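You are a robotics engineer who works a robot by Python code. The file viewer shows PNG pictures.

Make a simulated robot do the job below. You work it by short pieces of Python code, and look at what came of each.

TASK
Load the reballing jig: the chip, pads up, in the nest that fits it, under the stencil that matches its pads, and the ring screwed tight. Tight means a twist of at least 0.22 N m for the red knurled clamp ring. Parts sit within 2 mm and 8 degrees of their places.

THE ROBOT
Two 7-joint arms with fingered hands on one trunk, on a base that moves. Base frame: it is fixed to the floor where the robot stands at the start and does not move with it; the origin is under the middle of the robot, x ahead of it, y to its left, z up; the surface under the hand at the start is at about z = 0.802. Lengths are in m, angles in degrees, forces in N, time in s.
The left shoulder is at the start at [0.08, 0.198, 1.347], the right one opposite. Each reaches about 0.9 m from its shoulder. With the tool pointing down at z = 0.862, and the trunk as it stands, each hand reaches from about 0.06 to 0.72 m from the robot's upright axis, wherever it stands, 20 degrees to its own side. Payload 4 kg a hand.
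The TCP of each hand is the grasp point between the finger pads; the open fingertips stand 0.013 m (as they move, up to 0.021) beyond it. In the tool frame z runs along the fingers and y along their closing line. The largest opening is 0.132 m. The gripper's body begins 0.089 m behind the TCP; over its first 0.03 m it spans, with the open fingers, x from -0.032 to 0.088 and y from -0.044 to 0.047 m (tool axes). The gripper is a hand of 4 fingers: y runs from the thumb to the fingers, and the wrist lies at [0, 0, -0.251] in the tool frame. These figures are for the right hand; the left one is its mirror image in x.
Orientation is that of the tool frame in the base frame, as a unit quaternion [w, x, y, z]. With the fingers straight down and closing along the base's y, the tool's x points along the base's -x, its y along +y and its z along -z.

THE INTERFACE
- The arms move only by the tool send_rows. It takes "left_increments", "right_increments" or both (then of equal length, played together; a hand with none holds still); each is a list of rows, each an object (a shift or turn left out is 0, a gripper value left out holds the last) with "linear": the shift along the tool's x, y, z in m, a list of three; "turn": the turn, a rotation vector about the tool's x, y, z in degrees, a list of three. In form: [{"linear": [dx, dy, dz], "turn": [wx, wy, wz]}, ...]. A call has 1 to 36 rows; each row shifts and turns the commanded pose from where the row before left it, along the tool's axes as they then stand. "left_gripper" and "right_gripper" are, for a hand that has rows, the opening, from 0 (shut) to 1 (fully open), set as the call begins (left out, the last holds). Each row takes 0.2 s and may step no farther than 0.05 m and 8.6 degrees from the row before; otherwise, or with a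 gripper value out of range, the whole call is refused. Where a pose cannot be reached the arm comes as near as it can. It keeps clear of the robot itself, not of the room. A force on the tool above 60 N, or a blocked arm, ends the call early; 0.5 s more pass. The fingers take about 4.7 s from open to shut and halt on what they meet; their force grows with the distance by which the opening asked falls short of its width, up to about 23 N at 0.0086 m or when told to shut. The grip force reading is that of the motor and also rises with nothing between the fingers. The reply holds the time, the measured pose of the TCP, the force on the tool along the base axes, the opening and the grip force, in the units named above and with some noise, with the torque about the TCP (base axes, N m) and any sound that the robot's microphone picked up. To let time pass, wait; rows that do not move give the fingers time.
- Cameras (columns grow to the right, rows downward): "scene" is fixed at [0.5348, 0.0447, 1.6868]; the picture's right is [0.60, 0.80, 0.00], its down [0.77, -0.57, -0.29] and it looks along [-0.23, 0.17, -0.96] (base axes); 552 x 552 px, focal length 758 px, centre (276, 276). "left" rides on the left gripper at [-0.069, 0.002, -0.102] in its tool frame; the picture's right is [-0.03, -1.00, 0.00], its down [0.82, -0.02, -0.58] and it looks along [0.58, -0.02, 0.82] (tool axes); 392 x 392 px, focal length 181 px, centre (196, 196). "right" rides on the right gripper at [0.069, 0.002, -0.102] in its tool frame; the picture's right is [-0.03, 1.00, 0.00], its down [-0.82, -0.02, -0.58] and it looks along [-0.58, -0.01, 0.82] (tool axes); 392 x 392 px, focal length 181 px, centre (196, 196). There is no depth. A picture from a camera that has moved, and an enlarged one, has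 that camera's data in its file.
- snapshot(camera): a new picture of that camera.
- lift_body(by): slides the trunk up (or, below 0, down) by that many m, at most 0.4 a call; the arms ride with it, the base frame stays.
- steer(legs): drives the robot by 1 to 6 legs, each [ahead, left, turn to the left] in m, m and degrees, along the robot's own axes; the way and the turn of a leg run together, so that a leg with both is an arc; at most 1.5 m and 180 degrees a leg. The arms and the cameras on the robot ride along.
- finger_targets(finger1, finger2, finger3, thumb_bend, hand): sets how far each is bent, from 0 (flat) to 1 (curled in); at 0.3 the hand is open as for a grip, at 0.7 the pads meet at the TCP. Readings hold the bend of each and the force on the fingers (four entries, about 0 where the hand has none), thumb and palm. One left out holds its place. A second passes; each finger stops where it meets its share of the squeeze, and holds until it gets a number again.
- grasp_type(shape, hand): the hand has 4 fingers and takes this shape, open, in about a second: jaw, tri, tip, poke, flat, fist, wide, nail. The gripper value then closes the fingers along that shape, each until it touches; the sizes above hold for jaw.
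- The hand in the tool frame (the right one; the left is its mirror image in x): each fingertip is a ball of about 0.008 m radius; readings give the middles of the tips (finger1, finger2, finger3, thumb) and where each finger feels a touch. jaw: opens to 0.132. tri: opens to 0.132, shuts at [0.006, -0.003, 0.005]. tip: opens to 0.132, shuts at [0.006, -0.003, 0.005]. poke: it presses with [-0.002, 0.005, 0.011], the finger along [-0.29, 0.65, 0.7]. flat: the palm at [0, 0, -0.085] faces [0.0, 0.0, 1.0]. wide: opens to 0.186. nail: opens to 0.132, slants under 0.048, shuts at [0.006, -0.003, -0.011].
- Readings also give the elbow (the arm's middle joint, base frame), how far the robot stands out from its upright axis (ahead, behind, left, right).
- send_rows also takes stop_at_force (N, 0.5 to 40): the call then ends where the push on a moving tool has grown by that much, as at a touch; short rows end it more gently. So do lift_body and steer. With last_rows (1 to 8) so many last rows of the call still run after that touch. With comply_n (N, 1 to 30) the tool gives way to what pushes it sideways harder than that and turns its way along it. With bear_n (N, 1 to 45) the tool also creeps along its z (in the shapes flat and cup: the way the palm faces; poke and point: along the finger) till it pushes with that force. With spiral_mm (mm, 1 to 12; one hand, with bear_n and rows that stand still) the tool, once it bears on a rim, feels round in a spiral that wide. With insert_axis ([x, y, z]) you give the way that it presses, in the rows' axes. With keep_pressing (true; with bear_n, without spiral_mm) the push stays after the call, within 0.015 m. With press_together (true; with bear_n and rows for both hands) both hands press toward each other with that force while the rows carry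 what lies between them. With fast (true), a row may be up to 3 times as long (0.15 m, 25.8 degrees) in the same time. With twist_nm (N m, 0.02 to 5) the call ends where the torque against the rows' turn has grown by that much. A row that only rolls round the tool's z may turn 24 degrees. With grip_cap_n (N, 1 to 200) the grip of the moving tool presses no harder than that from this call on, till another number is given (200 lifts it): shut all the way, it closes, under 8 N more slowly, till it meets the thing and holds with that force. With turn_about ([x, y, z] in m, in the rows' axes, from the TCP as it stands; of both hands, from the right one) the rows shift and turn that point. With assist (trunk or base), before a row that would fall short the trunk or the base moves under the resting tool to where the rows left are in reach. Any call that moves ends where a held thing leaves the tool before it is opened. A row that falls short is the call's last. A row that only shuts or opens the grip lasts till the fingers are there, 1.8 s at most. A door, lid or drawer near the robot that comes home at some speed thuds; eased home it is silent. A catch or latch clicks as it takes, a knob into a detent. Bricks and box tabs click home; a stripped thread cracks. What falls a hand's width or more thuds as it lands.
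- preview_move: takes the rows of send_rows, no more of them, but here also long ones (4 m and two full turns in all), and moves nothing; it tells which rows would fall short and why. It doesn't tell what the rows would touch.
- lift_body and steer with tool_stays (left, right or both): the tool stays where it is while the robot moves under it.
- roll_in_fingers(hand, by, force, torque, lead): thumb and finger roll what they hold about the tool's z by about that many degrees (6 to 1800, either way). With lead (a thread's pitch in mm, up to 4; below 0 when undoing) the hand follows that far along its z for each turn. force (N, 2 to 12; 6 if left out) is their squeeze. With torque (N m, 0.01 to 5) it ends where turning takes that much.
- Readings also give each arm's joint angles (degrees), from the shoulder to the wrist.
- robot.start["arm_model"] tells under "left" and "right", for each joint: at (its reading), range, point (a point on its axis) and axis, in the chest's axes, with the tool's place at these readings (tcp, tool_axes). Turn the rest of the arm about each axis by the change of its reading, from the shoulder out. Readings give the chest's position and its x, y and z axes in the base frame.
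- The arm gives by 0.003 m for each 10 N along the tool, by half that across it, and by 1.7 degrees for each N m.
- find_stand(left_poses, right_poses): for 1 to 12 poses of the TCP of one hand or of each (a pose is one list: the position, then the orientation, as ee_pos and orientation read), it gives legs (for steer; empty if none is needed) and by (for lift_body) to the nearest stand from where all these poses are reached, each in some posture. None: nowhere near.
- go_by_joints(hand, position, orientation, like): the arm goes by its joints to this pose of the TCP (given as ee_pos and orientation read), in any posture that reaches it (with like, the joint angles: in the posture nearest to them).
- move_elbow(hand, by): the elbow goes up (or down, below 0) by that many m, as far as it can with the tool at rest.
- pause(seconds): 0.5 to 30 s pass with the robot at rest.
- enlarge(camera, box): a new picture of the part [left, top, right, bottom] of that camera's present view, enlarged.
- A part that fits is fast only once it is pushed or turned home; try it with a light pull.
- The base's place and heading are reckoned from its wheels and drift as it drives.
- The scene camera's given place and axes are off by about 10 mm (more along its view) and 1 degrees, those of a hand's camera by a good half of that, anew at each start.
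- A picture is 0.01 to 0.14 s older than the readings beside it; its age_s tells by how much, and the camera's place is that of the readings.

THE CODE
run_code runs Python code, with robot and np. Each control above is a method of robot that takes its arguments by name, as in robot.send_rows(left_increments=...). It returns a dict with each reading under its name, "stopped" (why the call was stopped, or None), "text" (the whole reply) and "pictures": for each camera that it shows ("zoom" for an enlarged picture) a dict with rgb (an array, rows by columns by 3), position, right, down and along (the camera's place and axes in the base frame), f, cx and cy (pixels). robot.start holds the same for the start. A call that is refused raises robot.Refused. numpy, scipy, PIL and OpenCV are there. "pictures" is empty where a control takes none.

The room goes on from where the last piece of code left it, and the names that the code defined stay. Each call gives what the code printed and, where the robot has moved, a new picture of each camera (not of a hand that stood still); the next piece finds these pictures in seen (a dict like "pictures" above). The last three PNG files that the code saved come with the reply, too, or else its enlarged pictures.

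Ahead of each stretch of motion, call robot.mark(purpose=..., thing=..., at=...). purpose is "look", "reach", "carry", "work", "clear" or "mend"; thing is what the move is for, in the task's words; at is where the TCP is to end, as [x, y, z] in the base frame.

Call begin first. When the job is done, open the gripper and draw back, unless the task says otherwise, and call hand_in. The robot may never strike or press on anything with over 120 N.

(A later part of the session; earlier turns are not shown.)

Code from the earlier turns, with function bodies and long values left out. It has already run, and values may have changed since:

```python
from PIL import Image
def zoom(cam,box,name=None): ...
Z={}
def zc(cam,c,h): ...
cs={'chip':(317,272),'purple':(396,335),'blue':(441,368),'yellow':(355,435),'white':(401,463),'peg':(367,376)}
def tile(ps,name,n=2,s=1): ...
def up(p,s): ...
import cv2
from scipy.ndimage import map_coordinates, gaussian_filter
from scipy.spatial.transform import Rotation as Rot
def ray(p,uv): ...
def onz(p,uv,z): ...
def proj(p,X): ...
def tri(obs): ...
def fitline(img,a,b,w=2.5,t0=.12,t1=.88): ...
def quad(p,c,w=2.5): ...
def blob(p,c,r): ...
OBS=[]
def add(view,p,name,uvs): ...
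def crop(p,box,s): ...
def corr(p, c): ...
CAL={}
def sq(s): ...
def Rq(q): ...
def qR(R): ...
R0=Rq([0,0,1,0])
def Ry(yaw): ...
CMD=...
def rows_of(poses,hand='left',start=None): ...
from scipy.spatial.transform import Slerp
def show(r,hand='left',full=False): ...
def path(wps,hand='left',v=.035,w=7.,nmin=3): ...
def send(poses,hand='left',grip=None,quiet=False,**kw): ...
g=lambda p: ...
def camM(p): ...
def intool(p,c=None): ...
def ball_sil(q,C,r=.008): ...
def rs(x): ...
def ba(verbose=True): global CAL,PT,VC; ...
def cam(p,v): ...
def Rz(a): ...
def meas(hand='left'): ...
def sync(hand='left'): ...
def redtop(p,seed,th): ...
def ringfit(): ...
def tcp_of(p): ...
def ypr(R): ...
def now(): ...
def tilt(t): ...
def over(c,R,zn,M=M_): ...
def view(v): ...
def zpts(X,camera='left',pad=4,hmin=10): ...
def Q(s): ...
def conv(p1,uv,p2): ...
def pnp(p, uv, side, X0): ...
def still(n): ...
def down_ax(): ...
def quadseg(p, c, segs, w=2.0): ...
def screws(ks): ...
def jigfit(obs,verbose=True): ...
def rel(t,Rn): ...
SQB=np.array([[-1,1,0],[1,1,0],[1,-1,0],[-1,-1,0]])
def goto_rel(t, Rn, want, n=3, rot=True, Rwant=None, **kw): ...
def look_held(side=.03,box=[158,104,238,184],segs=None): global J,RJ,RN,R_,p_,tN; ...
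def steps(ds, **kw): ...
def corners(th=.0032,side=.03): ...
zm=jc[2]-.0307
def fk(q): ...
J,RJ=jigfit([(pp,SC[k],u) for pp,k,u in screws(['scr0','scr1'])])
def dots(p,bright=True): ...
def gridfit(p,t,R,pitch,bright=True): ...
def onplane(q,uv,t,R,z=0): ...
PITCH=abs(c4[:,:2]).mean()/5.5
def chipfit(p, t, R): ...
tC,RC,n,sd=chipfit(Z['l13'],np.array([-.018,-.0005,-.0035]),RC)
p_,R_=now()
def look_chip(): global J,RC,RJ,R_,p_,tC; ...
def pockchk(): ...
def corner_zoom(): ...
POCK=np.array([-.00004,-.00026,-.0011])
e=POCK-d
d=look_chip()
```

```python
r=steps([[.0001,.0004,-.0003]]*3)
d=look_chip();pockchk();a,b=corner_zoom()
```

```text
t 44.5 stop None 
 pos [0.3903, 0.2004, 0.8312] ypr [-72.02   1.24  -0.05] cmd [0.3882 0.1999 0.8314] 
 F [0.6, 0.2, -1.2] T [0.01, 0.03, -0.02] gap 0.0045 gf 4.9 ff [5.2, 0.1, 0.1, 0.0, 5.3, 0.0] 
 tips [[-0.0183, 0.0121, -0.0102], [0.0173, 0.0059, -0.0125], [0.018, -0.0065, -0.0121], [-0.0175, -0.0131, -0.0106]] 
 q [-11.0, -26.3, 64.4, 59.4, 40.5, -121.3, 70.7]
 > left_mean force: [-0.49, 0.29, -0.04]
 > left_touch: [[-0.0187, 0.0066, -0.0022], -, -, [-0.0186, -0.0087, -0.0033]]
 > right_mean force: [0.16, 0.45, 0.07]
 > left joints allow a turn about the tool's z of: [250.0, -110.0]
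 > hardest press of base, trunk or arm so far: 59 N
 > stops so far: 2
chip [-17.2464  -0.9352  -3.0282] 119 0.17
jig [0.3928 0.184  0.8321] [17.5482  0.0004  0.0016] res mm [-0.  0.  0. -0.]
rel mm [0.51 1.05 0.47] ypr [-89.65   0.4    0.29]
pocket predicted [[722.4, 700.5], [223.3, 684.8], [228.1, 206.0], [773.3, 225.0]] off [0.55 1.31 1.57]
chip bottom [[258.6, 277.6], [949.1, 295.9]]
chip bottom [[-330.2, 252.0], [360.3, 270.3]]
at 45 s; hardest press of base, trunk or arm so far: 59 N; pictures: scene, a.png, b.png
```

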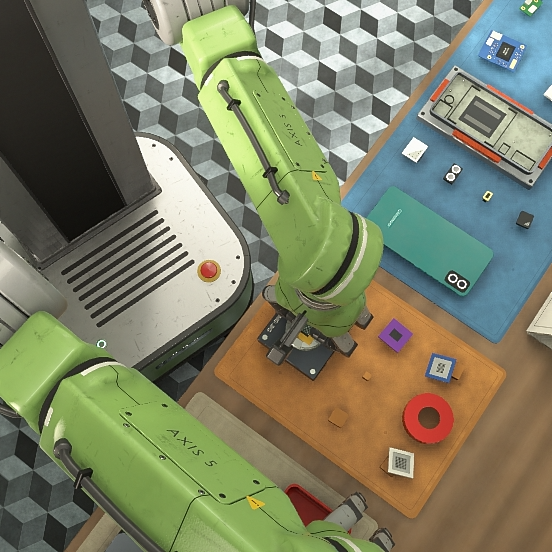

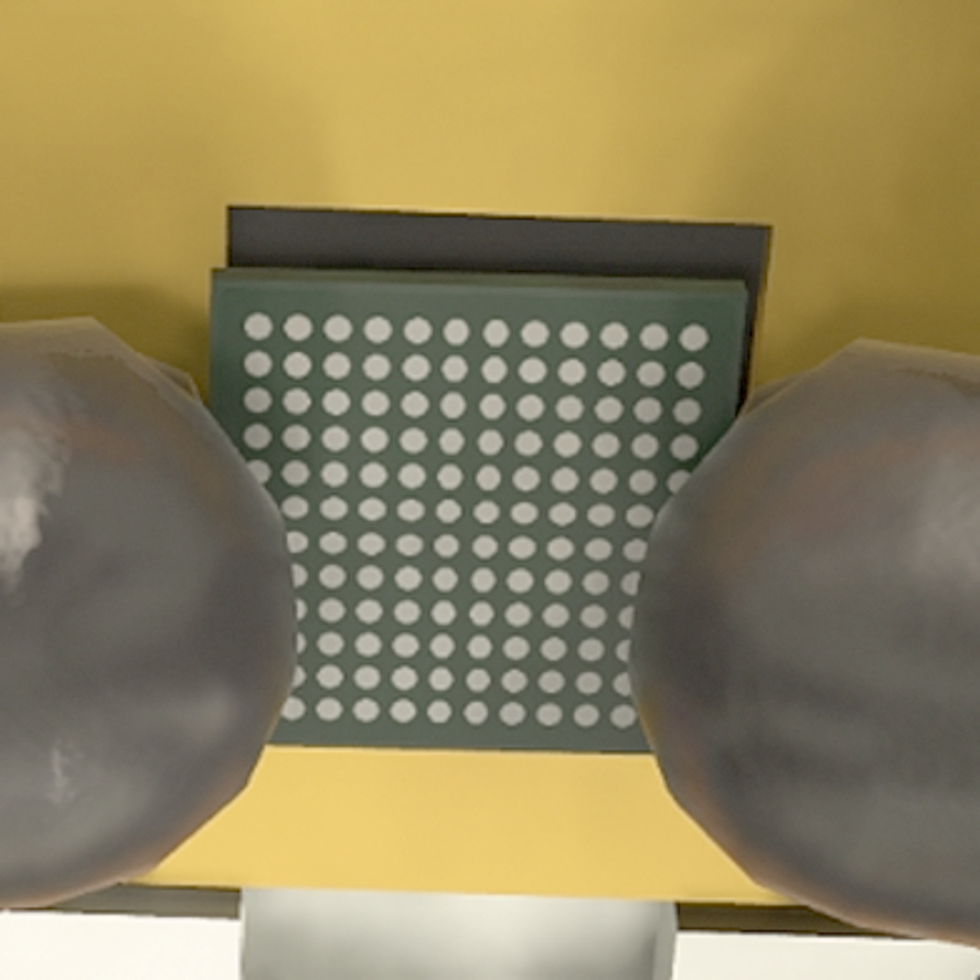

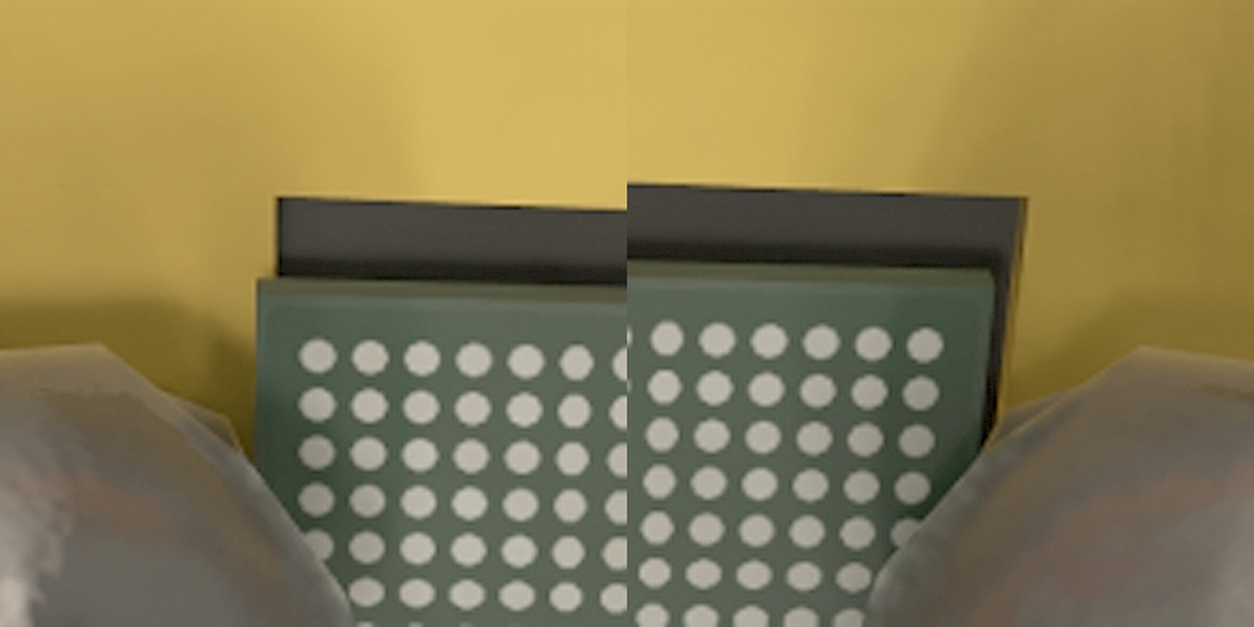

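```python
import io,contextlib
def quiet(f,*a,**k):
    with contextlib.redirect_stdout(io.StringIO()): return f(*a,**k)
POCK=np.array([-.0001,-.00026,-.0011])
r=steps([[0,0,-.0008],[0,0,-.0009],[-.0003,-.0006,-.0009],[-.0003,-.0006,-.0009]],quiet=True)
for i in range(6):
    d=quiet(look_chip);e=POCK-d;print(i,'off',(-e*1000).round(2),'F',r['left_force'],r['left_finger forces'],r['left_joint angles'],tC*1000)
    if e[1]>-.00016 or r['stopped'] or i==5: break
    s_=e[:2]*min(.8,.0004/np.linalg.norm(e[:2]));dz=-.0003 if d[2]>.00015 else 0
    r=steps([[s_[0],s_[1],dz]]*2,quiet=True)
d=look_chip();pockchk();a,b=corner_zoom()
```

```text
0 off [0.38 1.34 1.11] F [0.4, 0.4, 2.0] [6.8, 0.0, 0.1, 0.1, 6.8, 0.0] [-10.9, -26.3, 64.3, 59.4, 40.4, -121.0, 70.6] [-17.2672  -0.8867  -3.1481]
1 off [-0.39  0.67  1.15] F [-0.7, -0.1, 2.0] [6.4, 0.0, 0.0, 0.0, 6.9, 0.1] [-11.1, -26.4, 64.4, 59.4, 40.4, -121.1, 70.8] [-17.2592  -0.9063  -3.1183]
2 off [-0.43  0.39  1.08] F [0.1, -0.6, 3.0] [6.5, 0.0, 0.0, 0.1, 6.9, 0.0] [-11.1, -26.4, 64.4, 59.4, 40.4, -121.1, 70.8] [-17.2602  -0.9055  -3.1074]
3 off [0.2  0.33 1.08] F [-1.6, -0.1, 1.6] [6.7, 0.0, 0.1, 0.1, 7.1, 0.0] [-11.1, -26.2, 64.3, 59.3, 40.4, -121.1, 70.7] [-17.2601  -0.9294  -3.1076]
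4 off [ 0.45 -0.35  1.11] F [-1.0, 0.7, 2.2] [6.8, 0.1, 0.0, 0.1, 6.9, 0.1] [-11.2, -26.0, 64.3, 59.2, 40.4, -121.0, 70.8] [-17.2527  -0.9215  -3.094 ]
chip [-17.256   -0.9209  -3.1011] 119 0.16
jig [0.3926 0.1835 0.8346] [17.6026  0.0007 -0.0008] res mm [ 0. -0. -0. -0.]
rel mm [ 0.35 -0.61  0.02] ypr [-89.68   0.44   0.26]
pocket predicted [[715.3, 755.6], [218.7, 740.1], [222.6, 269.1], [764.8, 287.7]] off [ 0.45 -0.35  1.12]
chip bottom [[257.8, 278.1], [948.8, 296.9]]
chip bottom [[-331.0, 252.5], [360.0, 271.3]]
at 48 s; hardest press of base, trunk or arm so far: 59 N; pictures: scene, a.png, b.png
```

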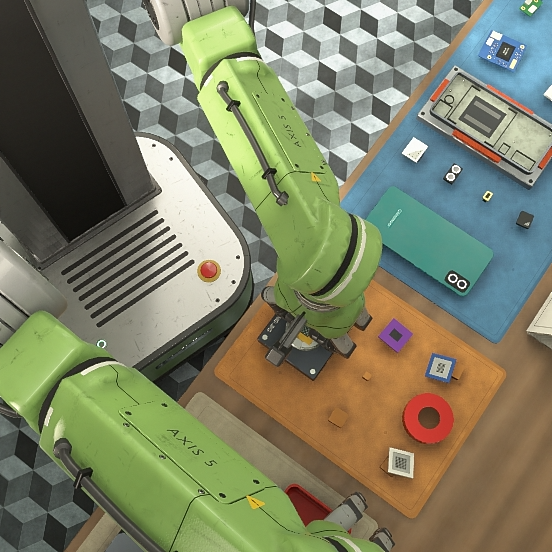

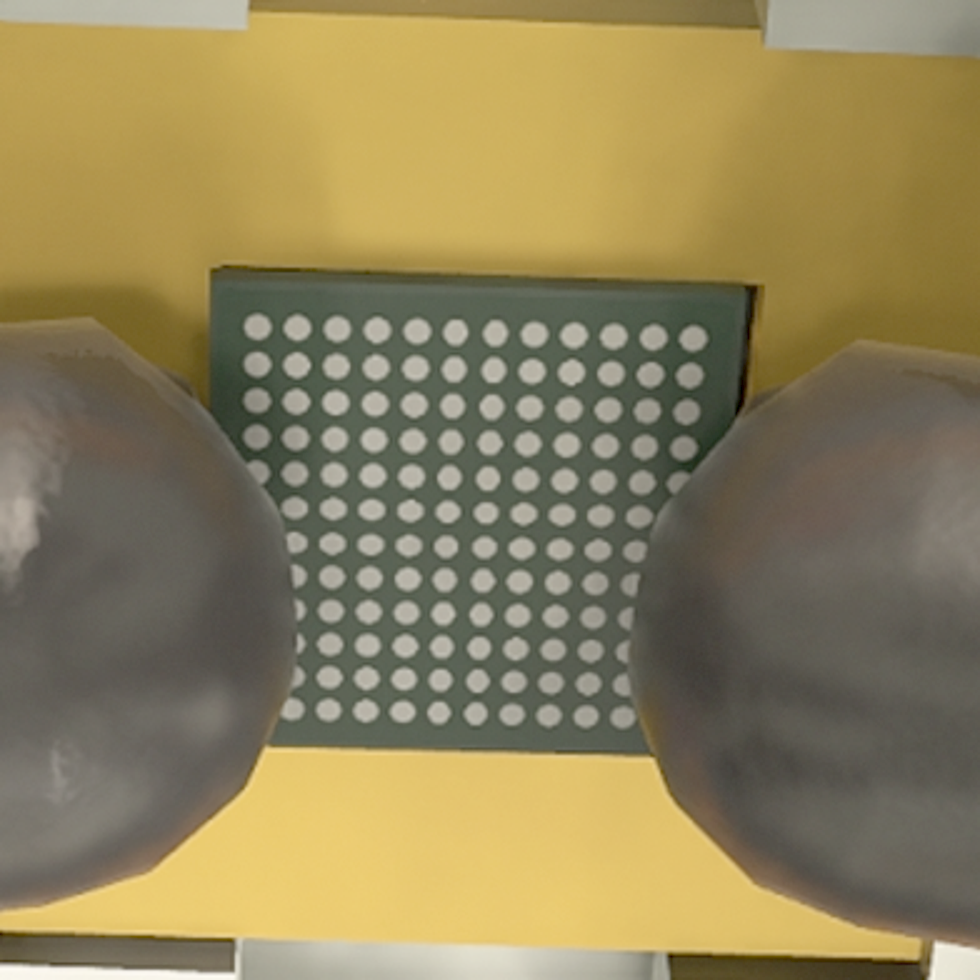

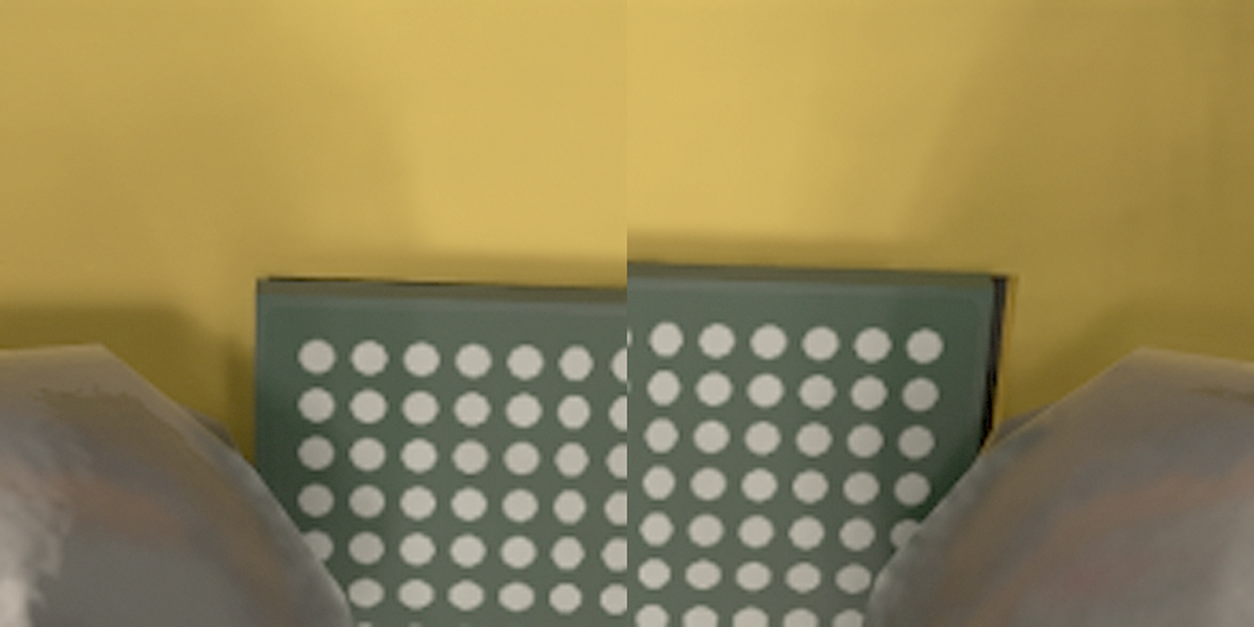

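```python
r=steps([[-.00022,.00015,0]]*2)
d=look_chip();pockchk();a,b=corner_zoom()
```

```text
t 48.2 stop None 
 pos [0.391, 0.2003, 0.8284] ypr [-71.86   1.15   0.02] cmd [0.3884 0.1999 0.8319] 
 F [1.1, 0.6, 2.8] T [-0.06, 0.03, 0.03] gap 0.0045 gf 5.1 ff [6.5, 0.0, 0.0, 0.0, 6.8, 0.1] 
 tips [[-0.0183, 0.0121, -0.0102], [0.0173, 0.0059, -0.0125], [0.018, -0.0065, -0.0121], [-0.0175, -0.0134, -0.0108]] 
 q [-11.2, -26.2, 64.3, 59.2, 40.4, -121.0, 70.8]
 > left_touch: [[-0.0183, 0.0071, -0.0029], -, -, [-0.0185, -0.0088, -0.0032]]
 > left joints allow a turn about the tool's z of: [250.0, -110.0]
 > hardest press of base, trunk or arm so far: 59 N
 > stops so far: 2
chip [-17.2699  -0.8945  -3.1285] 119 0.16
jig [0.3926 0.1837 0.8346] [17.6039  0.0007 -0.0007] res mm [ 0. -0. -0. -0.]
rel mm [ 0.2  -0.83  0.03] ypr [-89.66   0.38   0.15]
pocket predicted [[709.1, 761.7], [212.9, 746.0], [216.4, 276.1], [758.0, 294.8]] off [ 0.3  -0.57  1.13]
chip bottom [[256.6, 277.8], [947.8, 297.0]]
chip bottom [[-332.2, 252.2], [359.0, 271.4]]
at 48 s; hardest press of base, trunk or arm so far: 59 N; pictures: scene, a.png, b.png
```

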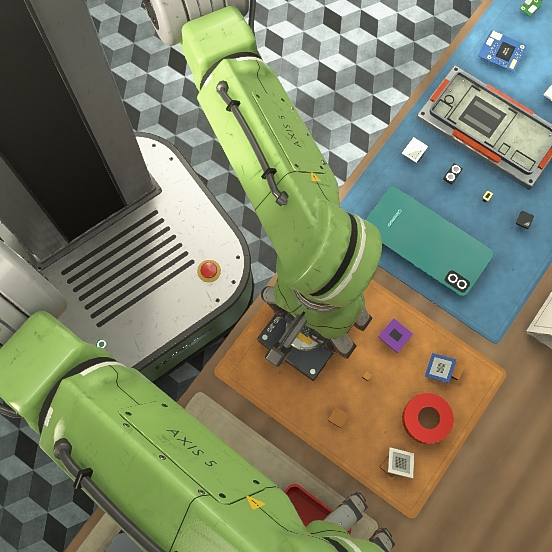

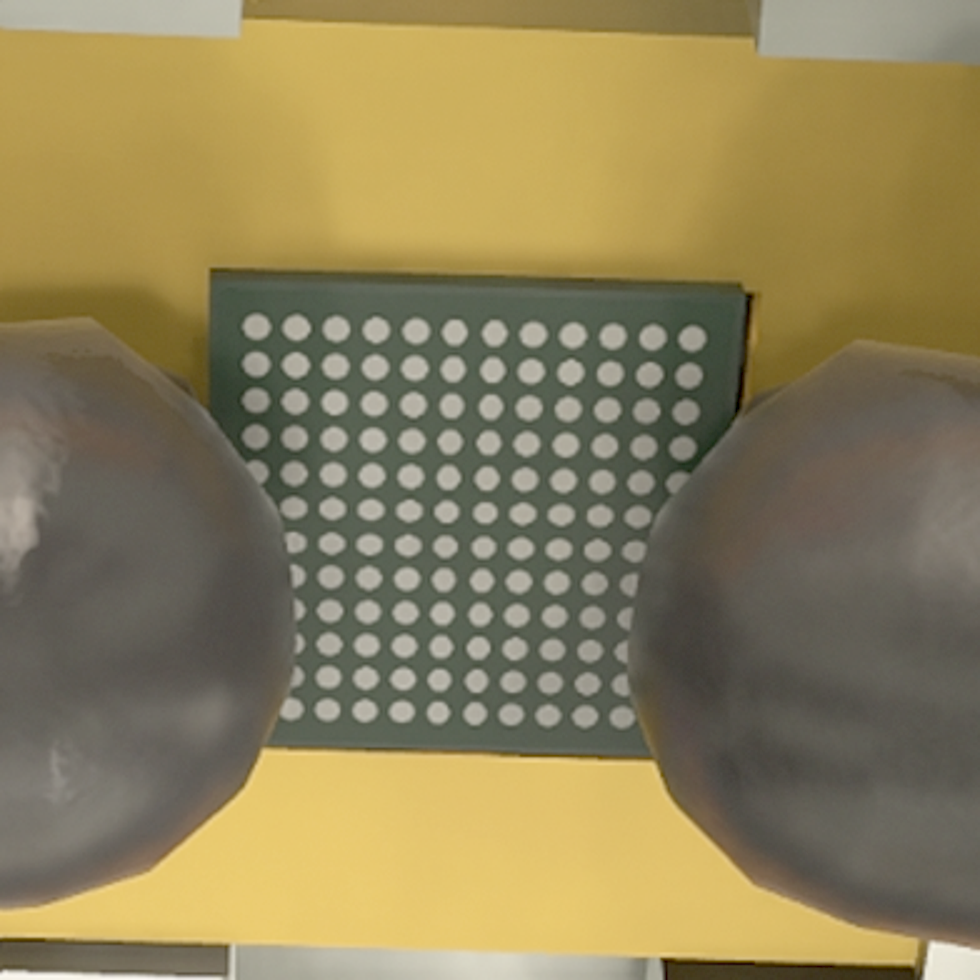

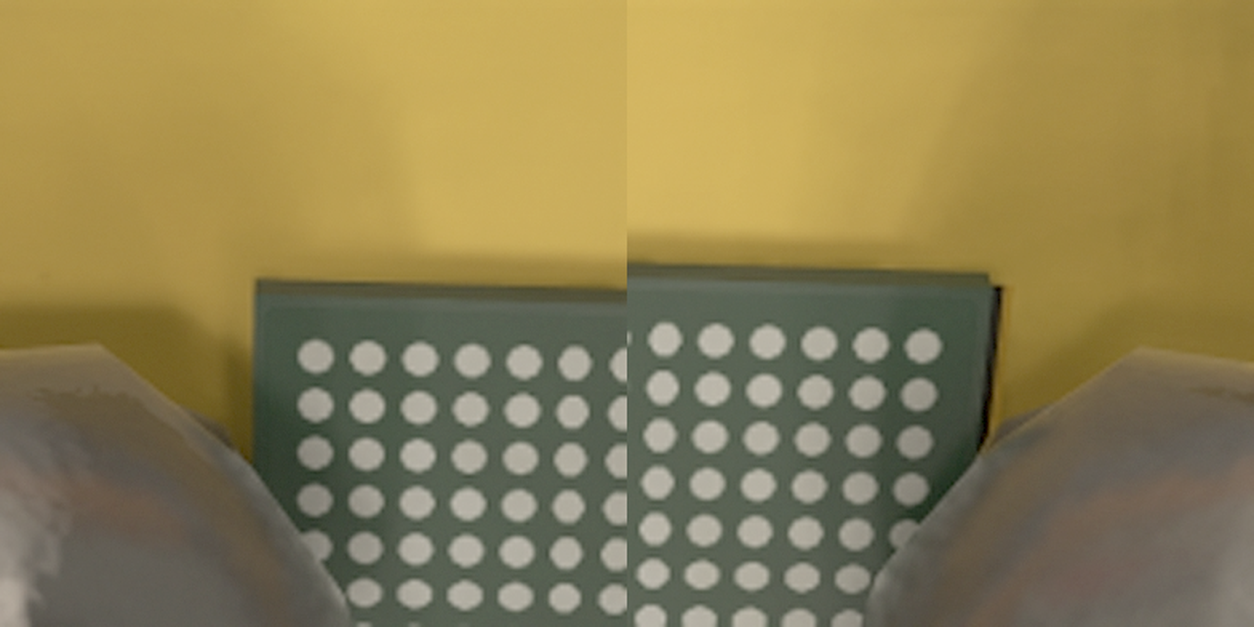

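```python
def nest_y():
    p=zoom('left',[176,150,226,200]);q=corr(p,CAL['L']);ab=proj(q,RJ.apply([[.006,.0149,-.0011],[-.006,.0149,-.0011]])+J)
    l=fitline(gaussian_filter(p['rgb'].astype(float),(.6,.6,0)),ab[0],ab[1],8);x=ab[:,0].mean();y=-(l[2]+l[0]*x)/l[1]
    return onplane(q,(x,y),J,RJ,-.0011)[1]
ny0=nest_y();print(ny0)
for i in range(3):
    e=POCK-d
    r=steps([[e[0]*.6,e[1]*.7,0]]*3,quiet=True)
    d=quiet(look_chip);POCK[1]=-.00024+nest_y()-ny0;e=POCK-d
    print(i,'off',(-e*1000).round(2),'pock',POCK*1000,'F',r['left_mean force'],r['left_joint angles'])
    if abs(e[1])<.00015: break
d=look_chip();pockchk();a,b=corner_zoom()
```

```text
0.014792727133674848
0 off [-0.28 -0.37  1.06] pock [-0.1    -0.2675 -1.1   ] F [0.76, -0.01, 2.05] [-11.2, -26.3, 64.4, 59.3, 40.4, -121.0, 70.9]
1 off [-0.04  0.16  1.04] pock [-0.1    -0.1773 -1.1   ] F [-0.04, -0.46, 2.8] [-11.1, -26.3, 64.4, 59.3, 40.4, -121.0, 70.7]
2 off [-0.01  0.17  1.02] pock [-0.1    -0.1853 -1.1   ] F [-0.24, -0.46, 1.57] [-11.1, -26.3, 64.4, 59.3, 40.4, -121.0, 70.7]
chip [-17.2666  -0.9025  -3.119 ] 119 0.16
jig [0.3937 0.1824 0.8319] [17.5623  0.0002  0.0011] res mm [-0.  0.  0. -0.]
rel mm [-0.11 -0.02 -0.07] ypr [-89.65   0.39   0.03]
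pocket predicted [[701.4, 742.0], [202.9, 726.7], [205.6, 252.4], [750.0, 270.9]] off [-0.01  0.16  1.03]
chip bottom [[257.0, 277.8], [948.2, 297.0]]
chip bottom [[-331.8, 252.2], [359.4, 271.4]]
at 50 s; hardest press of base, trunk or arm so far: 59 N; pictures: scene, a.png, b.png
```

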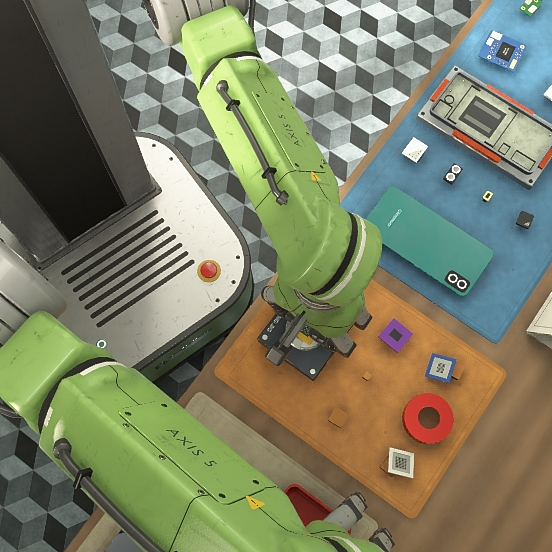

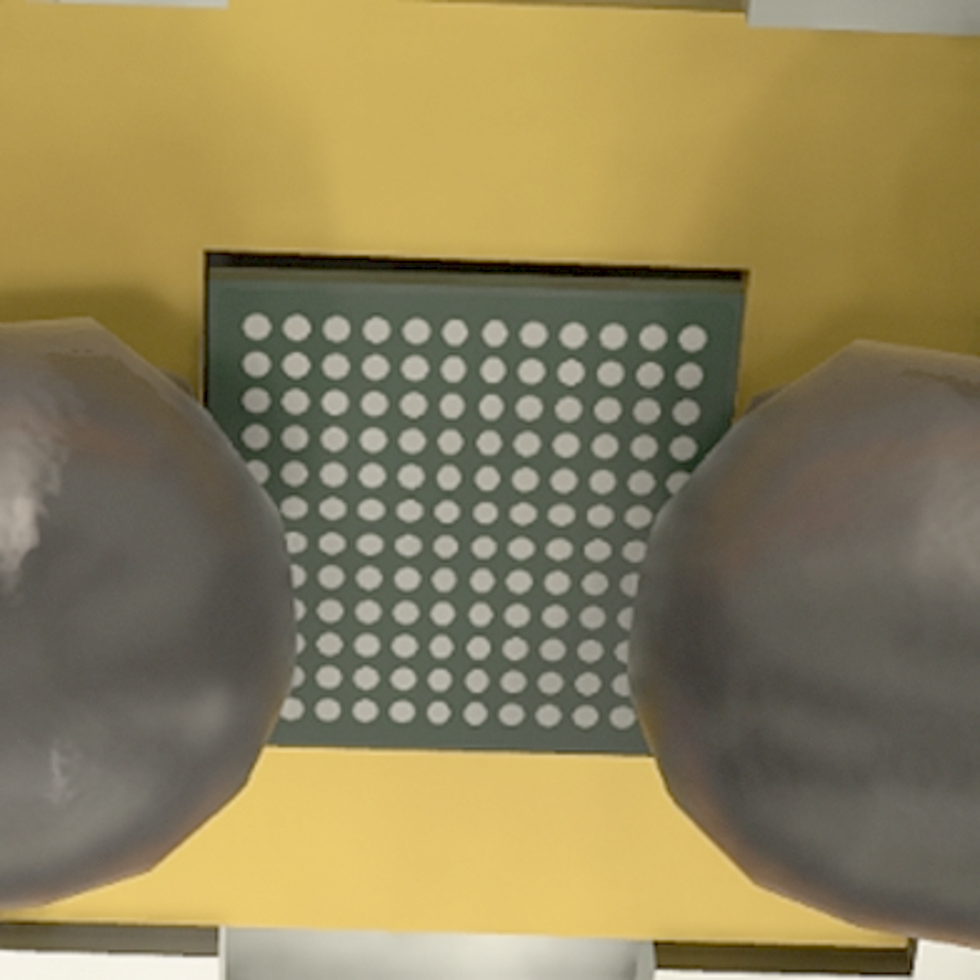

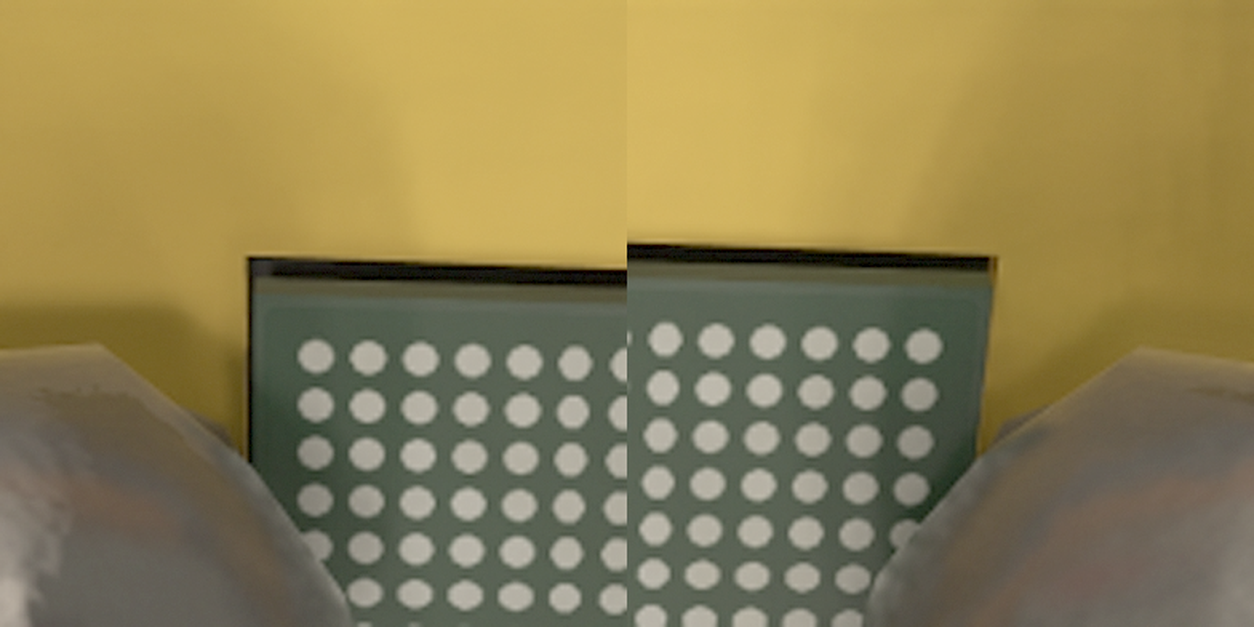

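```python
robot.mark(purpose='clear',thing='chip',at=[float(v) for v in p_])
r=send(still(3),grip=.018/.132)
d=look_chip();pockchk()
print((RJ.inv().apply(p_+R_.apply(RC.apply(SQB*.0075)+tC)-J)*1000).round(2))
```

```text
t 52.2 stop None 
 pos [0.3903, 0.2014, 0.8308] ypr [-71.86   1.31   0.04] cmd [0.3891 0.199  0.8292] 
 F [2.8, 0.9, 0.4] T [0.04, 0.01, 0.08] gap 0.018 gf 0.1 ff [3.4, 0.0, 0.0, 0.0, 0.0, 0.0] 
 tips [[-0.018, 0.0176, -0.0112], [0.0185, 0.0135, -0.013], [0.0179, -0.0133, -0.0127], [-0.0184, -0.0156, -0.012]] 
 q [-11.1, -26.2, 64.3, 59.2, 40.3, -121.0, 70.7]
 > left_mean force: [0.53, -0.03, 1.26]
 > left_touch: [[-0.0173, 0.0122, -0.0035], -, -, -]
 > right_mean force: [0.18, -0.04, 0.05]
 > left joints allow a turn about the tool's z of: [250.0, -110.0]
 > hardest press of base, trunk or arm so far: 59 N
 > stops so far: 2
chip [-17.4959  -1.981   -2.7113] 144 0.16
jig [0.3937 0.1833 0.8336] [17.6301 -0.0001 -0.0001] res mm [ 0.  0. -0. -0.]
rel mm [-0.4  -0.05 -1.04] ypr [-89.87   0.22   0.58]
pocket predicted [[728.7, 746.7], [227.8, 730.4], [233.2, 254.2], [780.6, 273.8]] off [-0.3   0.14  0.06]
[[ 7.08  7.47 -0.94]
 [ 7.11 -7.53 -1.  ]
 [-7.88 -7.57 -1.15]
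 [-7.92  7.43 -1.09]]
at 52 s; hardest press of base, trunk or arm so far: 59 N; pictures: scene, left, a.png
```

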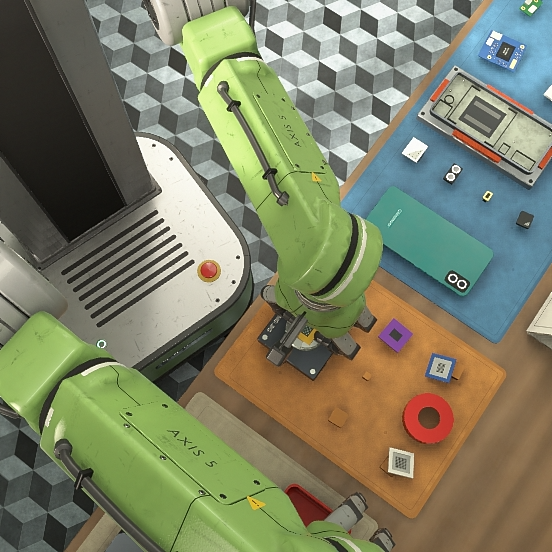

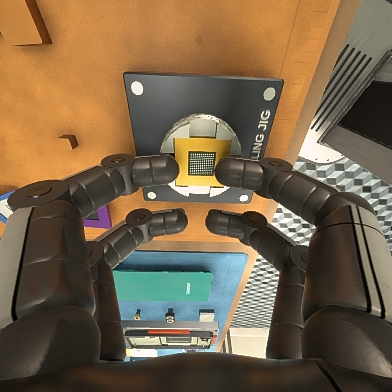

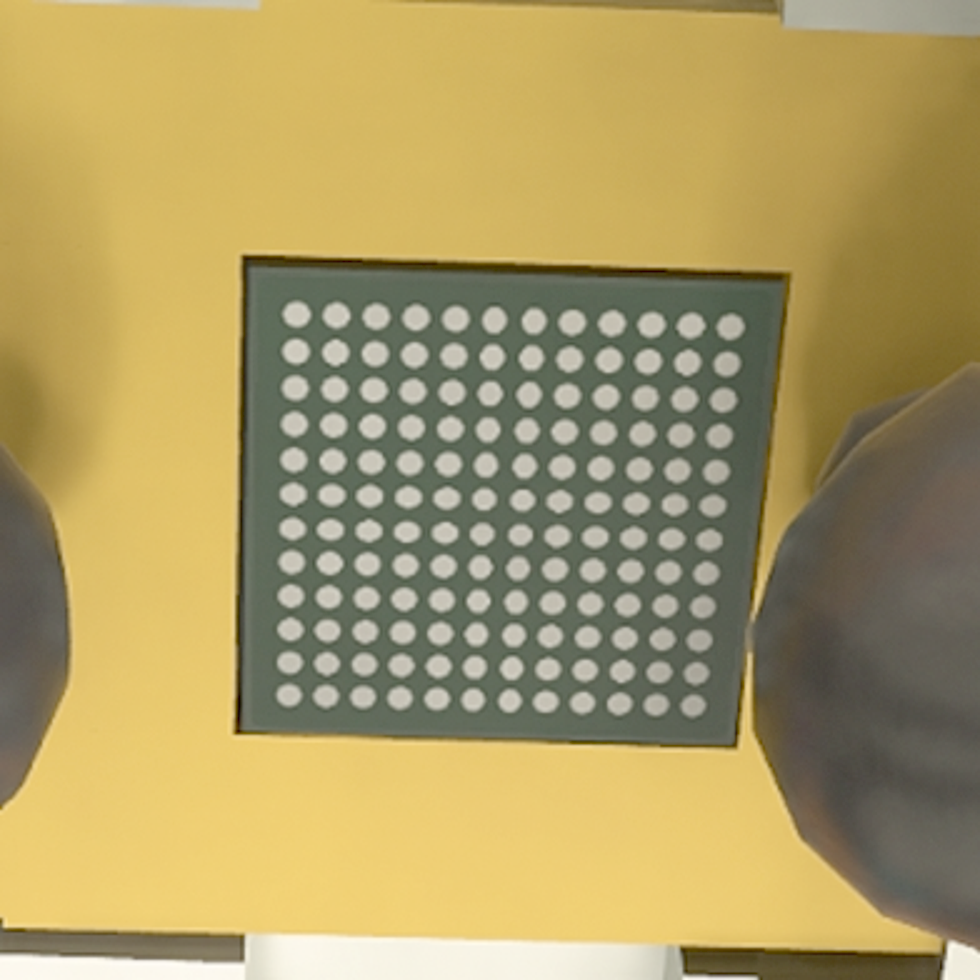

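```python
Z['white3']=zc('scene',cs['white'],23)
uv=quad(Z['white3'],[(141,88),(432,162),(422,457),(124,383)],1.5);print(uv-np.array([o[3] for o in OBS if o[0]=='S' and o[2].startswith('wh')]))
W=Q('wh');wc=W.mean(0);RW=Rot.align_vectors(W-wc,SQB*.015)[0];print(wc,RW.as_euler('ZYX',degrees=True),(W[:,2]-zm)*1000)
# thickness and hole grid from the earlier close view
p=Z['l3_wh'];q=cam(p,'L3')
for z in(-.001,-.0015,-.002): print(z,[(onplane(q,np.array(u)/1.5,wc,RW,z)*1000).round(2)[:2] for u in [(840-588,440),(817-588,283),(980-588,224),(988-588,402)]])
q=cam(Z['r_white'],'R0')
for z in(0,.0015,.002,.0025): print(z,((proj(q,W[3]-RW.apply([0,0,z]))-[70,60])*4).round(0),((proj(q,RW.apply([.0105,.0105,-z])+wc)-[70,60])*4).round(0))
q=cam(Z['white3'],'S');print('block',[onz(q,u,zm+.008) for u in [(25,322),(172,446)]])
RS=RW*Rz(90)*R0;print(ypr(RS))
GS=np.array([-.0178,0,-.0047]);PS=wc-RS.apply(GS);nS=RW.apply([0,0,1])
for x in(-.018,.018):
    for y in(.026,-.026,.008): print(x,y,(PS+RS.apply([x,y,-.011])-[0,0,zm]))
CMD['left']=[p_.copy(),R_];sl=Slerp([0,1],Rot.concatenate([R_,RS]));print(ypr(sl(.5)))
H=PS+nS*.016
wp=[(p_+[0,0,.014],R_),(p_*.75+H*.25+[0,0,.036],sl(.25)),(PS+nS*.04+[-.015,0,0],sl(.93)),(H,RS)]
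ps=[(p_+[0,0,.002],R_)]+path(wp,v=.012,w=7.5);print(len(ps))
print(robot.preview_move(left_increments=rows_of(ps+[(PS,RS)]))['text'])
```

```text
[[ 0.016  -0.0384]
 [ 0.0161  0.0148]
 [-0.0029  0.0178]
 [-0.0379 -0.0162]]
[0.5806 0.1786 0.8117] [ 40.4885  10.9825 -20.6299] [ 6.7574  1.0395 11.4439 17.1442]
-0.001 [array([-6.12,  4.4 ]), array([6.11, 4.41]), array([ 6.25, -7.77]), array([-5.99, -7.8 ])]
-0.0015 [array([-6.27,  4.53]), array([6.04, 4.54]), array([ 6.19, -7.72]), array([-6.13, -7.75])]
-0.002 [array([-6.41,  4.65]), array([5.97, 4.67]), array([ 6.12, -7.66]), array([-6.27, -7.7 ])]
0 [222. 617.] [780. 598.]
0.0015 [196. 616.] [752. 596.]
0.002 [188. 615.] [743. 596.]
0.0025 [179. 614.] [734. 595.]
block [array([0.57  , 0.1562, 0.8106]), array([0.5872, 0.1603, 0.8106])]
[134.59  20.24  11.71]
-0.018 0.026 [0.5605 0.1646 0.0198]
-0.018 -0.026 [0.5993 0.1978 0.0099]
-0.018 0.008 [0.574  0.1761 0.0163]
0.018 0.026 [0.5842 0.1406 0.0322]
0.018 -0.026 [0.6231 0.1737 0.0223]
0.018 0.008 [0.5977 0.152  0.0288]
[-147.93    6.22   13.43]
26
every row is in reach
left fingertips at the last pose, as now bent (base frame): [[0.566, 0.168, 0.82], [0.593, 0.148, 0.833], [0.613, 0.164, 0.828], [0.592, 0.19, 0.814]]
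at 52 s; hardest press of base, trunk or arm so far: 59 N; pictures: scene, 302_zoom.png
```

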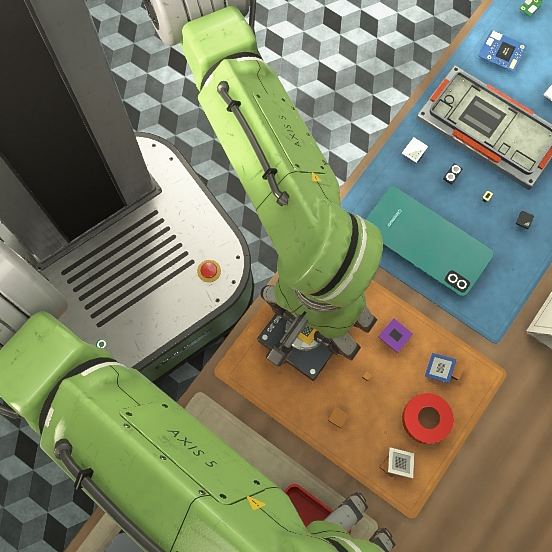

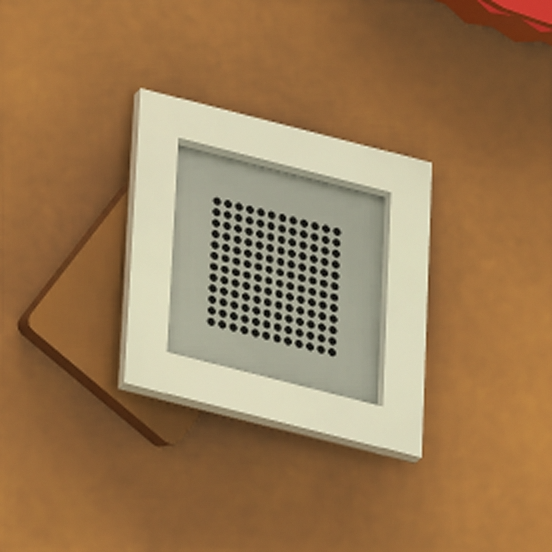

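```python
robot.mark(purpose='reach',thing='white stencil that matches the pads',at=[float(v) for v in PS])
r=send(ps,grip=.031/.132)
p_,R_=now();print(p_,ypr(R_))
Z['l20']=zoom('left',[141,100,251,210]);Image.fromarray(up(Z['l20'],2.5)).save('a.png')
Z['s20']=zc('scene',(306,329),26);tile([Z['s20']],'b.png',1)
```

```text
t 58.0 stop None 
 pos [0.5917, 0.1676, 0.829] ypr [134.43  20.24  11.8 ] cmd [0.5913 0.1711 0.8282] 
 F [-0.3, -0.7, -0.1] T [-0.01, -0.02, -0.02] gap 0.0309 gf 0.0 ff [0.0, 0.0, 0.0, 0.1, 0.0, 0.1] 
 tips [[-0.0183, 0.0226, -0.0108], [0.0181, 0.0223, -0.0112], [0.0188, -0.0226, -0.0111], [-0.0191, -0.0239, -0.0106]] 
 q [0.0, 28.7, 19.7, 40.1, 53.7, -100.3, -108.3]
 > left joints allow a turn about the tool's z of: [60.0, -290.0]
 > hardest press of base, trunk or arm so far: 59 N
 > stops so far: 2
[0.5923 0.1683 0.8288] [134.51  20.33  11.88]
at 58 s; hardest press of base, trunk or arm so far: 59 N; pictures: scene, left, a.png, b.png
```

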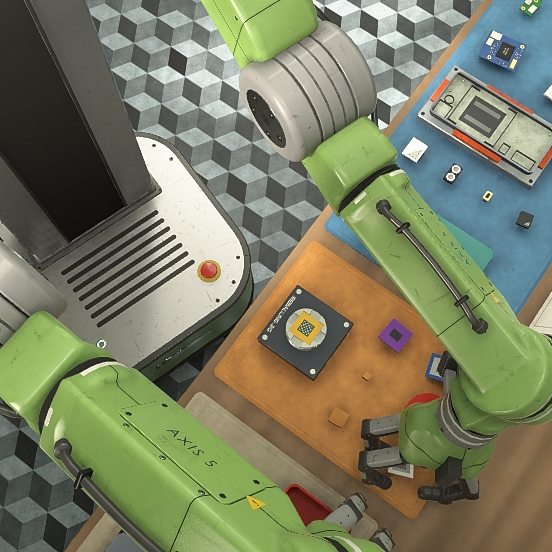

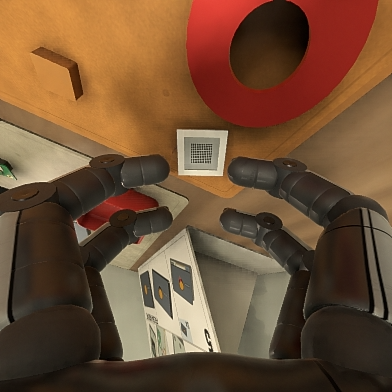

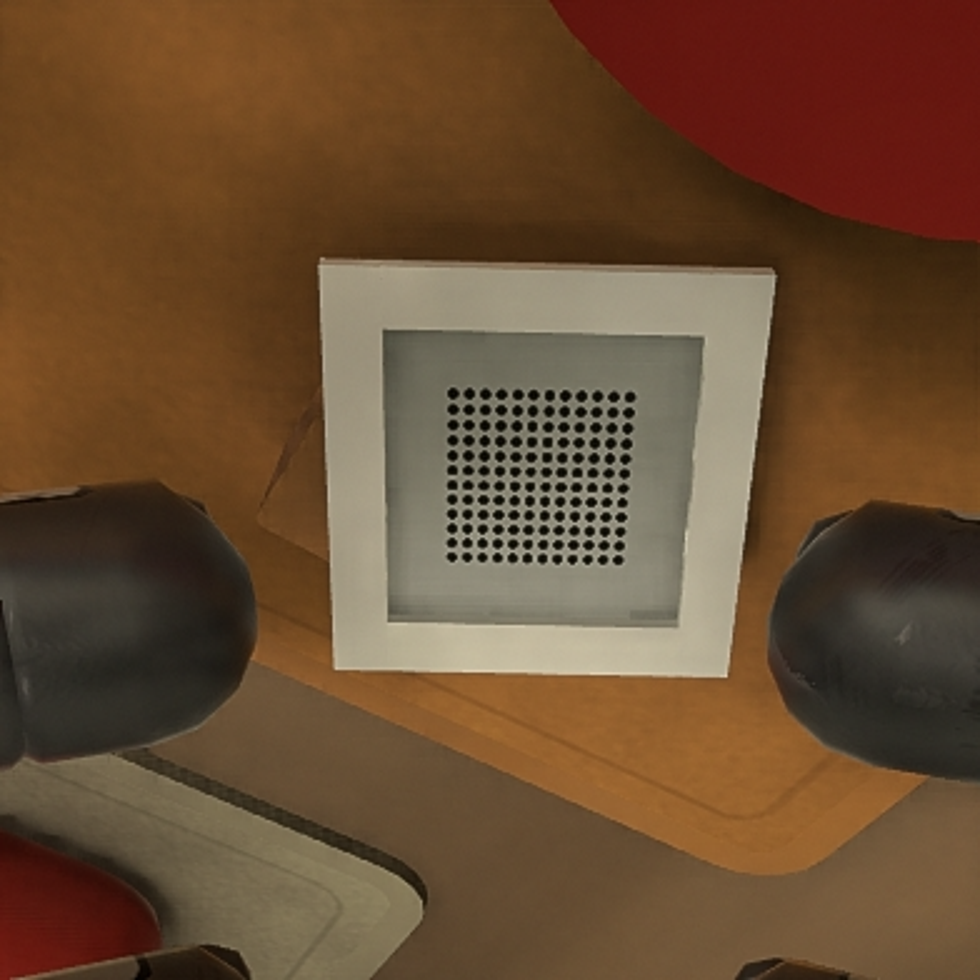

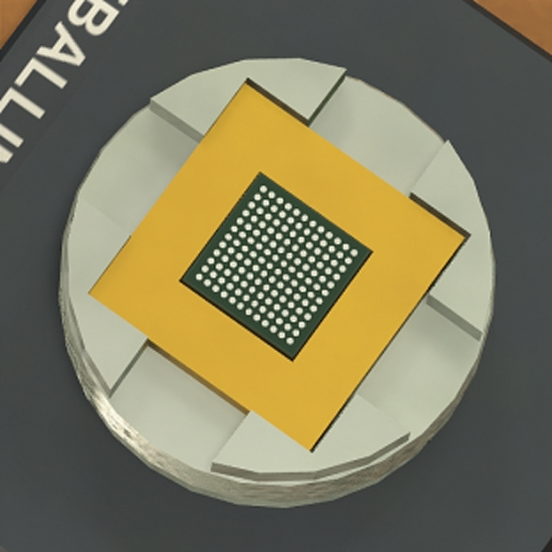

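```python
def look_st(box=None,segs=None,guess=None,w=3):
    global p_,R_,tS,RSt
    p_,R_=now();X=RSt.apply(SQB*.015)+tS
    c=proj(intool(robot.start['pictures']['left']),X);m=((c.min(0)+c.max(0))/2).round().astype(int)
    p=Z['ls']=zc('left',(int(m[0]),int(m[1])),40);uv=proj(intool(p),X)
    sg=segs or [[(.1,.9)]]*4
    uv=quadseg(p,uv,sg,w);uv=quadseg(p,uv,sg,1.2);tS,RSt,e=pnp(p,uv,.03,X)
    print('stencil in tool',tS*1000,'err',round(e,2),'rot',(R0.inv()*RSt).as_rotvec(degrees=True).round(2))
    im=up(p,2.5).copy()
    for u in proj(intool(p),RSt.apply(SQB*.015)+tS)*2.5: cv2.circle(im,(int(round(u[0]-.5)),int(round(u[1]-.5))),2,(255,0,0),-1)
    Image.fromarray(im).save('a.png')
p=Z['l20'];uv=quad(p,np.array([(333,669),(318,263),(776,275),(728,677)])/2.5,1.)
tS,RSt,e=pnp(p,uv,.03,R0.apply(SQB*.015)+[-.018,0,.01]);print(tS*1000,e)
look_st(w=1.5)
GS=np.array([-.0182,0,-.0056])
R2=R_*RSt*R0;P2=p_+R_.apply(tS)-R2.apply(GS);CMD['left']=[p_.copy(),R_]
dz=R2.apply([0,0,-1]);print((P2-p_)*1000)
r=send([(P2+dz*h,R2) for h in (.012,.008,.005,.0025,.001,0,0)],stop_at_force=2)
pw=p_+R_.apply(tS);Rw=R_*RSt;p_,R_=now();tS=R_.inv().apply(pw-p_);RSt=R_.inv()*Rw
Z['l21']=zoom('left',[156,118,236,198]);Image.fromarray(up(Z['l21'],2.5)).save('a.png');print(tS*1000)
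```

```text
[-18.2907  -2.1721   9.7791] 1.0687316496376553
stencil in tool [-18.519   -2.2142   9.6402] err 0.72 rot [0.08 1.78 0.2 ]
[  2.9399  -4.129  -13.9549]
t 59.5 stop None 
 pos [0.5926, 0.1649, 0.812] ypr [135.11  21.92  11.87] cmd [0.5953 0.1642 0.8148] 
 F [0.1, 0.1, 0.9] T [0.0, -0.01, -0.03] gap 0.0309 gf 0.0 ff [0.1, 0.0, 0.0, 0.0, 0.0, 0.0] 
 tips [[-0.0183, 0.0226, -0.0108], [0.0181, 0.0223, -0.0112], [0.0188, -0.0226, -0.0111], [-0.0191, -0.0239, -0.0106]] 
 q [0.2, 29.2, 17.3, 39.6, 53.3, -95.9, -111.5]
 > left joints allow a turn about the tool's z of: [60.0, -290.0]
 > hardest press of base, trunk or arm so far: 59 N
 > stops so far: 2
[-14.2735  -0.9008  -6.2135]
at 60 s; hardest press of base, trunk or arm so far: 59 N; pictures: scene, left, a.png
```

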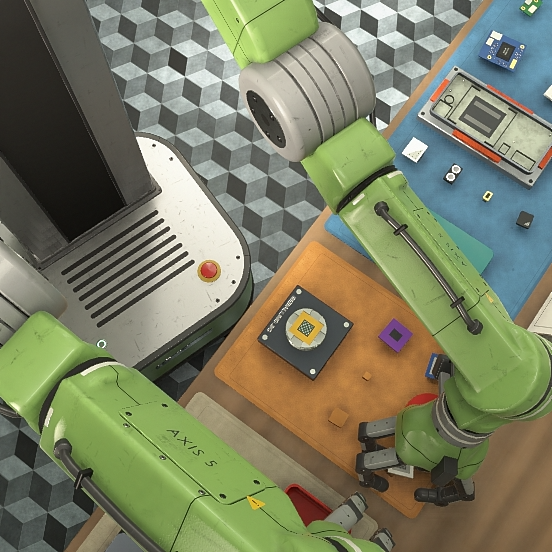

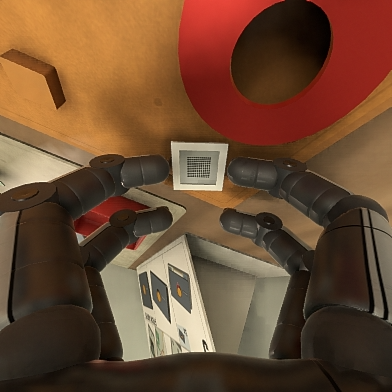

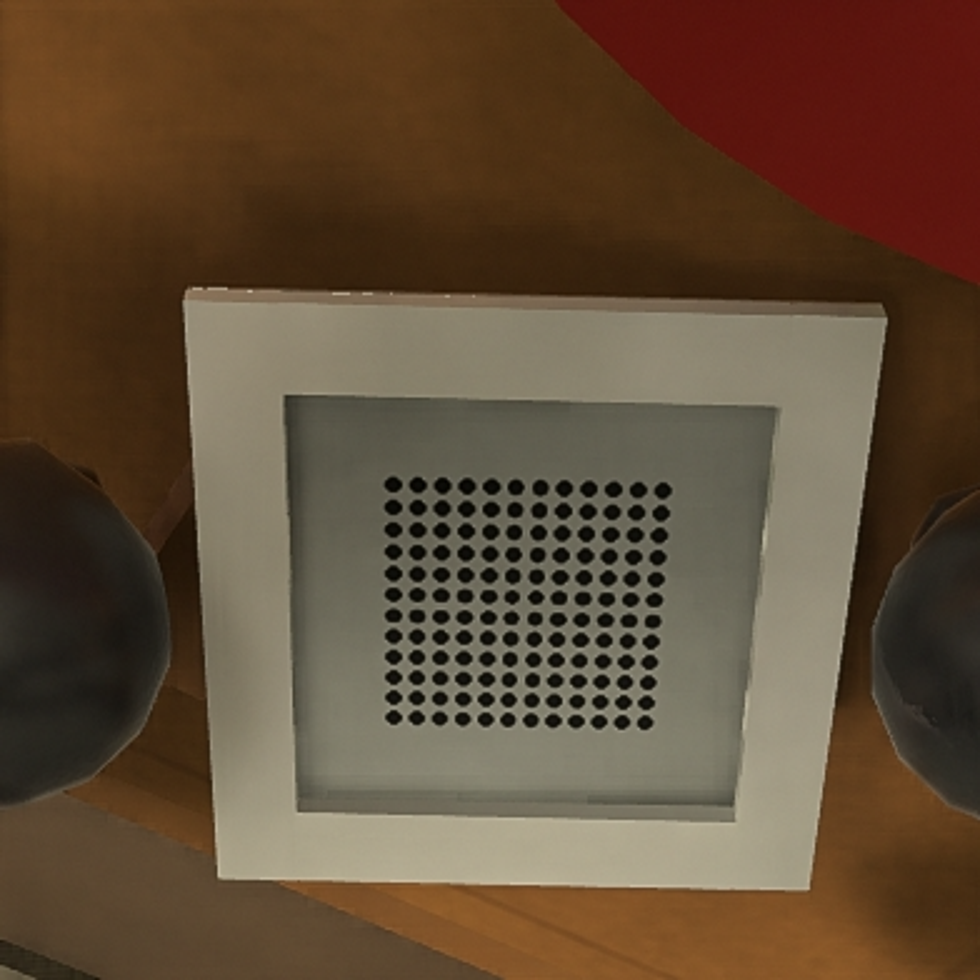

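```python
p=Z['l21'];uv=quad(p,np.array([(218,879),(183,300),(887,319),(809,890)])/2.5,1.)
tS,RSt,e=pnp(p,uv,.03,R0.apply(SQB*.015)+[-.018,0,0]);print(tS*1000,e,(R0.inv()*RSt).as_rotvec(degrees=True))
t2,R2_,n,sd=gridfit(p,tS+RSt.apply([0,0,-.0014]),RSt,PITCH,False);print(t2*1000,(R0.inv()*R2_).as_rotvec(degrees=True),n,sd,RSt.inv().apply(t2-tS)*1000)
for z in(.0012,.0016,.002): print(z,proj(intool(p),RSt.apply([[.015,.015,-z],[.015,-.015,-z]])+tS).ravel()*2.5)
```

```text
[-15.8269  -0.3593  -5.056 ] 0.022885245793489162 [-0.2483 -1.5076  0.0997]
[-15.6384  -0.3784  -3.2156] [-0.1781 -1.4929  0.1528] 144 0.12 [-0.2369 -0.0108 -1.8348]
0.0012 [186.1523 290.2582 883.8459 307.7266]
0.0016 [187.1875 286.8769 882.5509 304.3013]
0.002 [188.2157 283.518  881.2645 300.8987]
at 60 s; hardest press of base, trunk or arm so far: 59 N; pictures: none, as the robot has not moved
```

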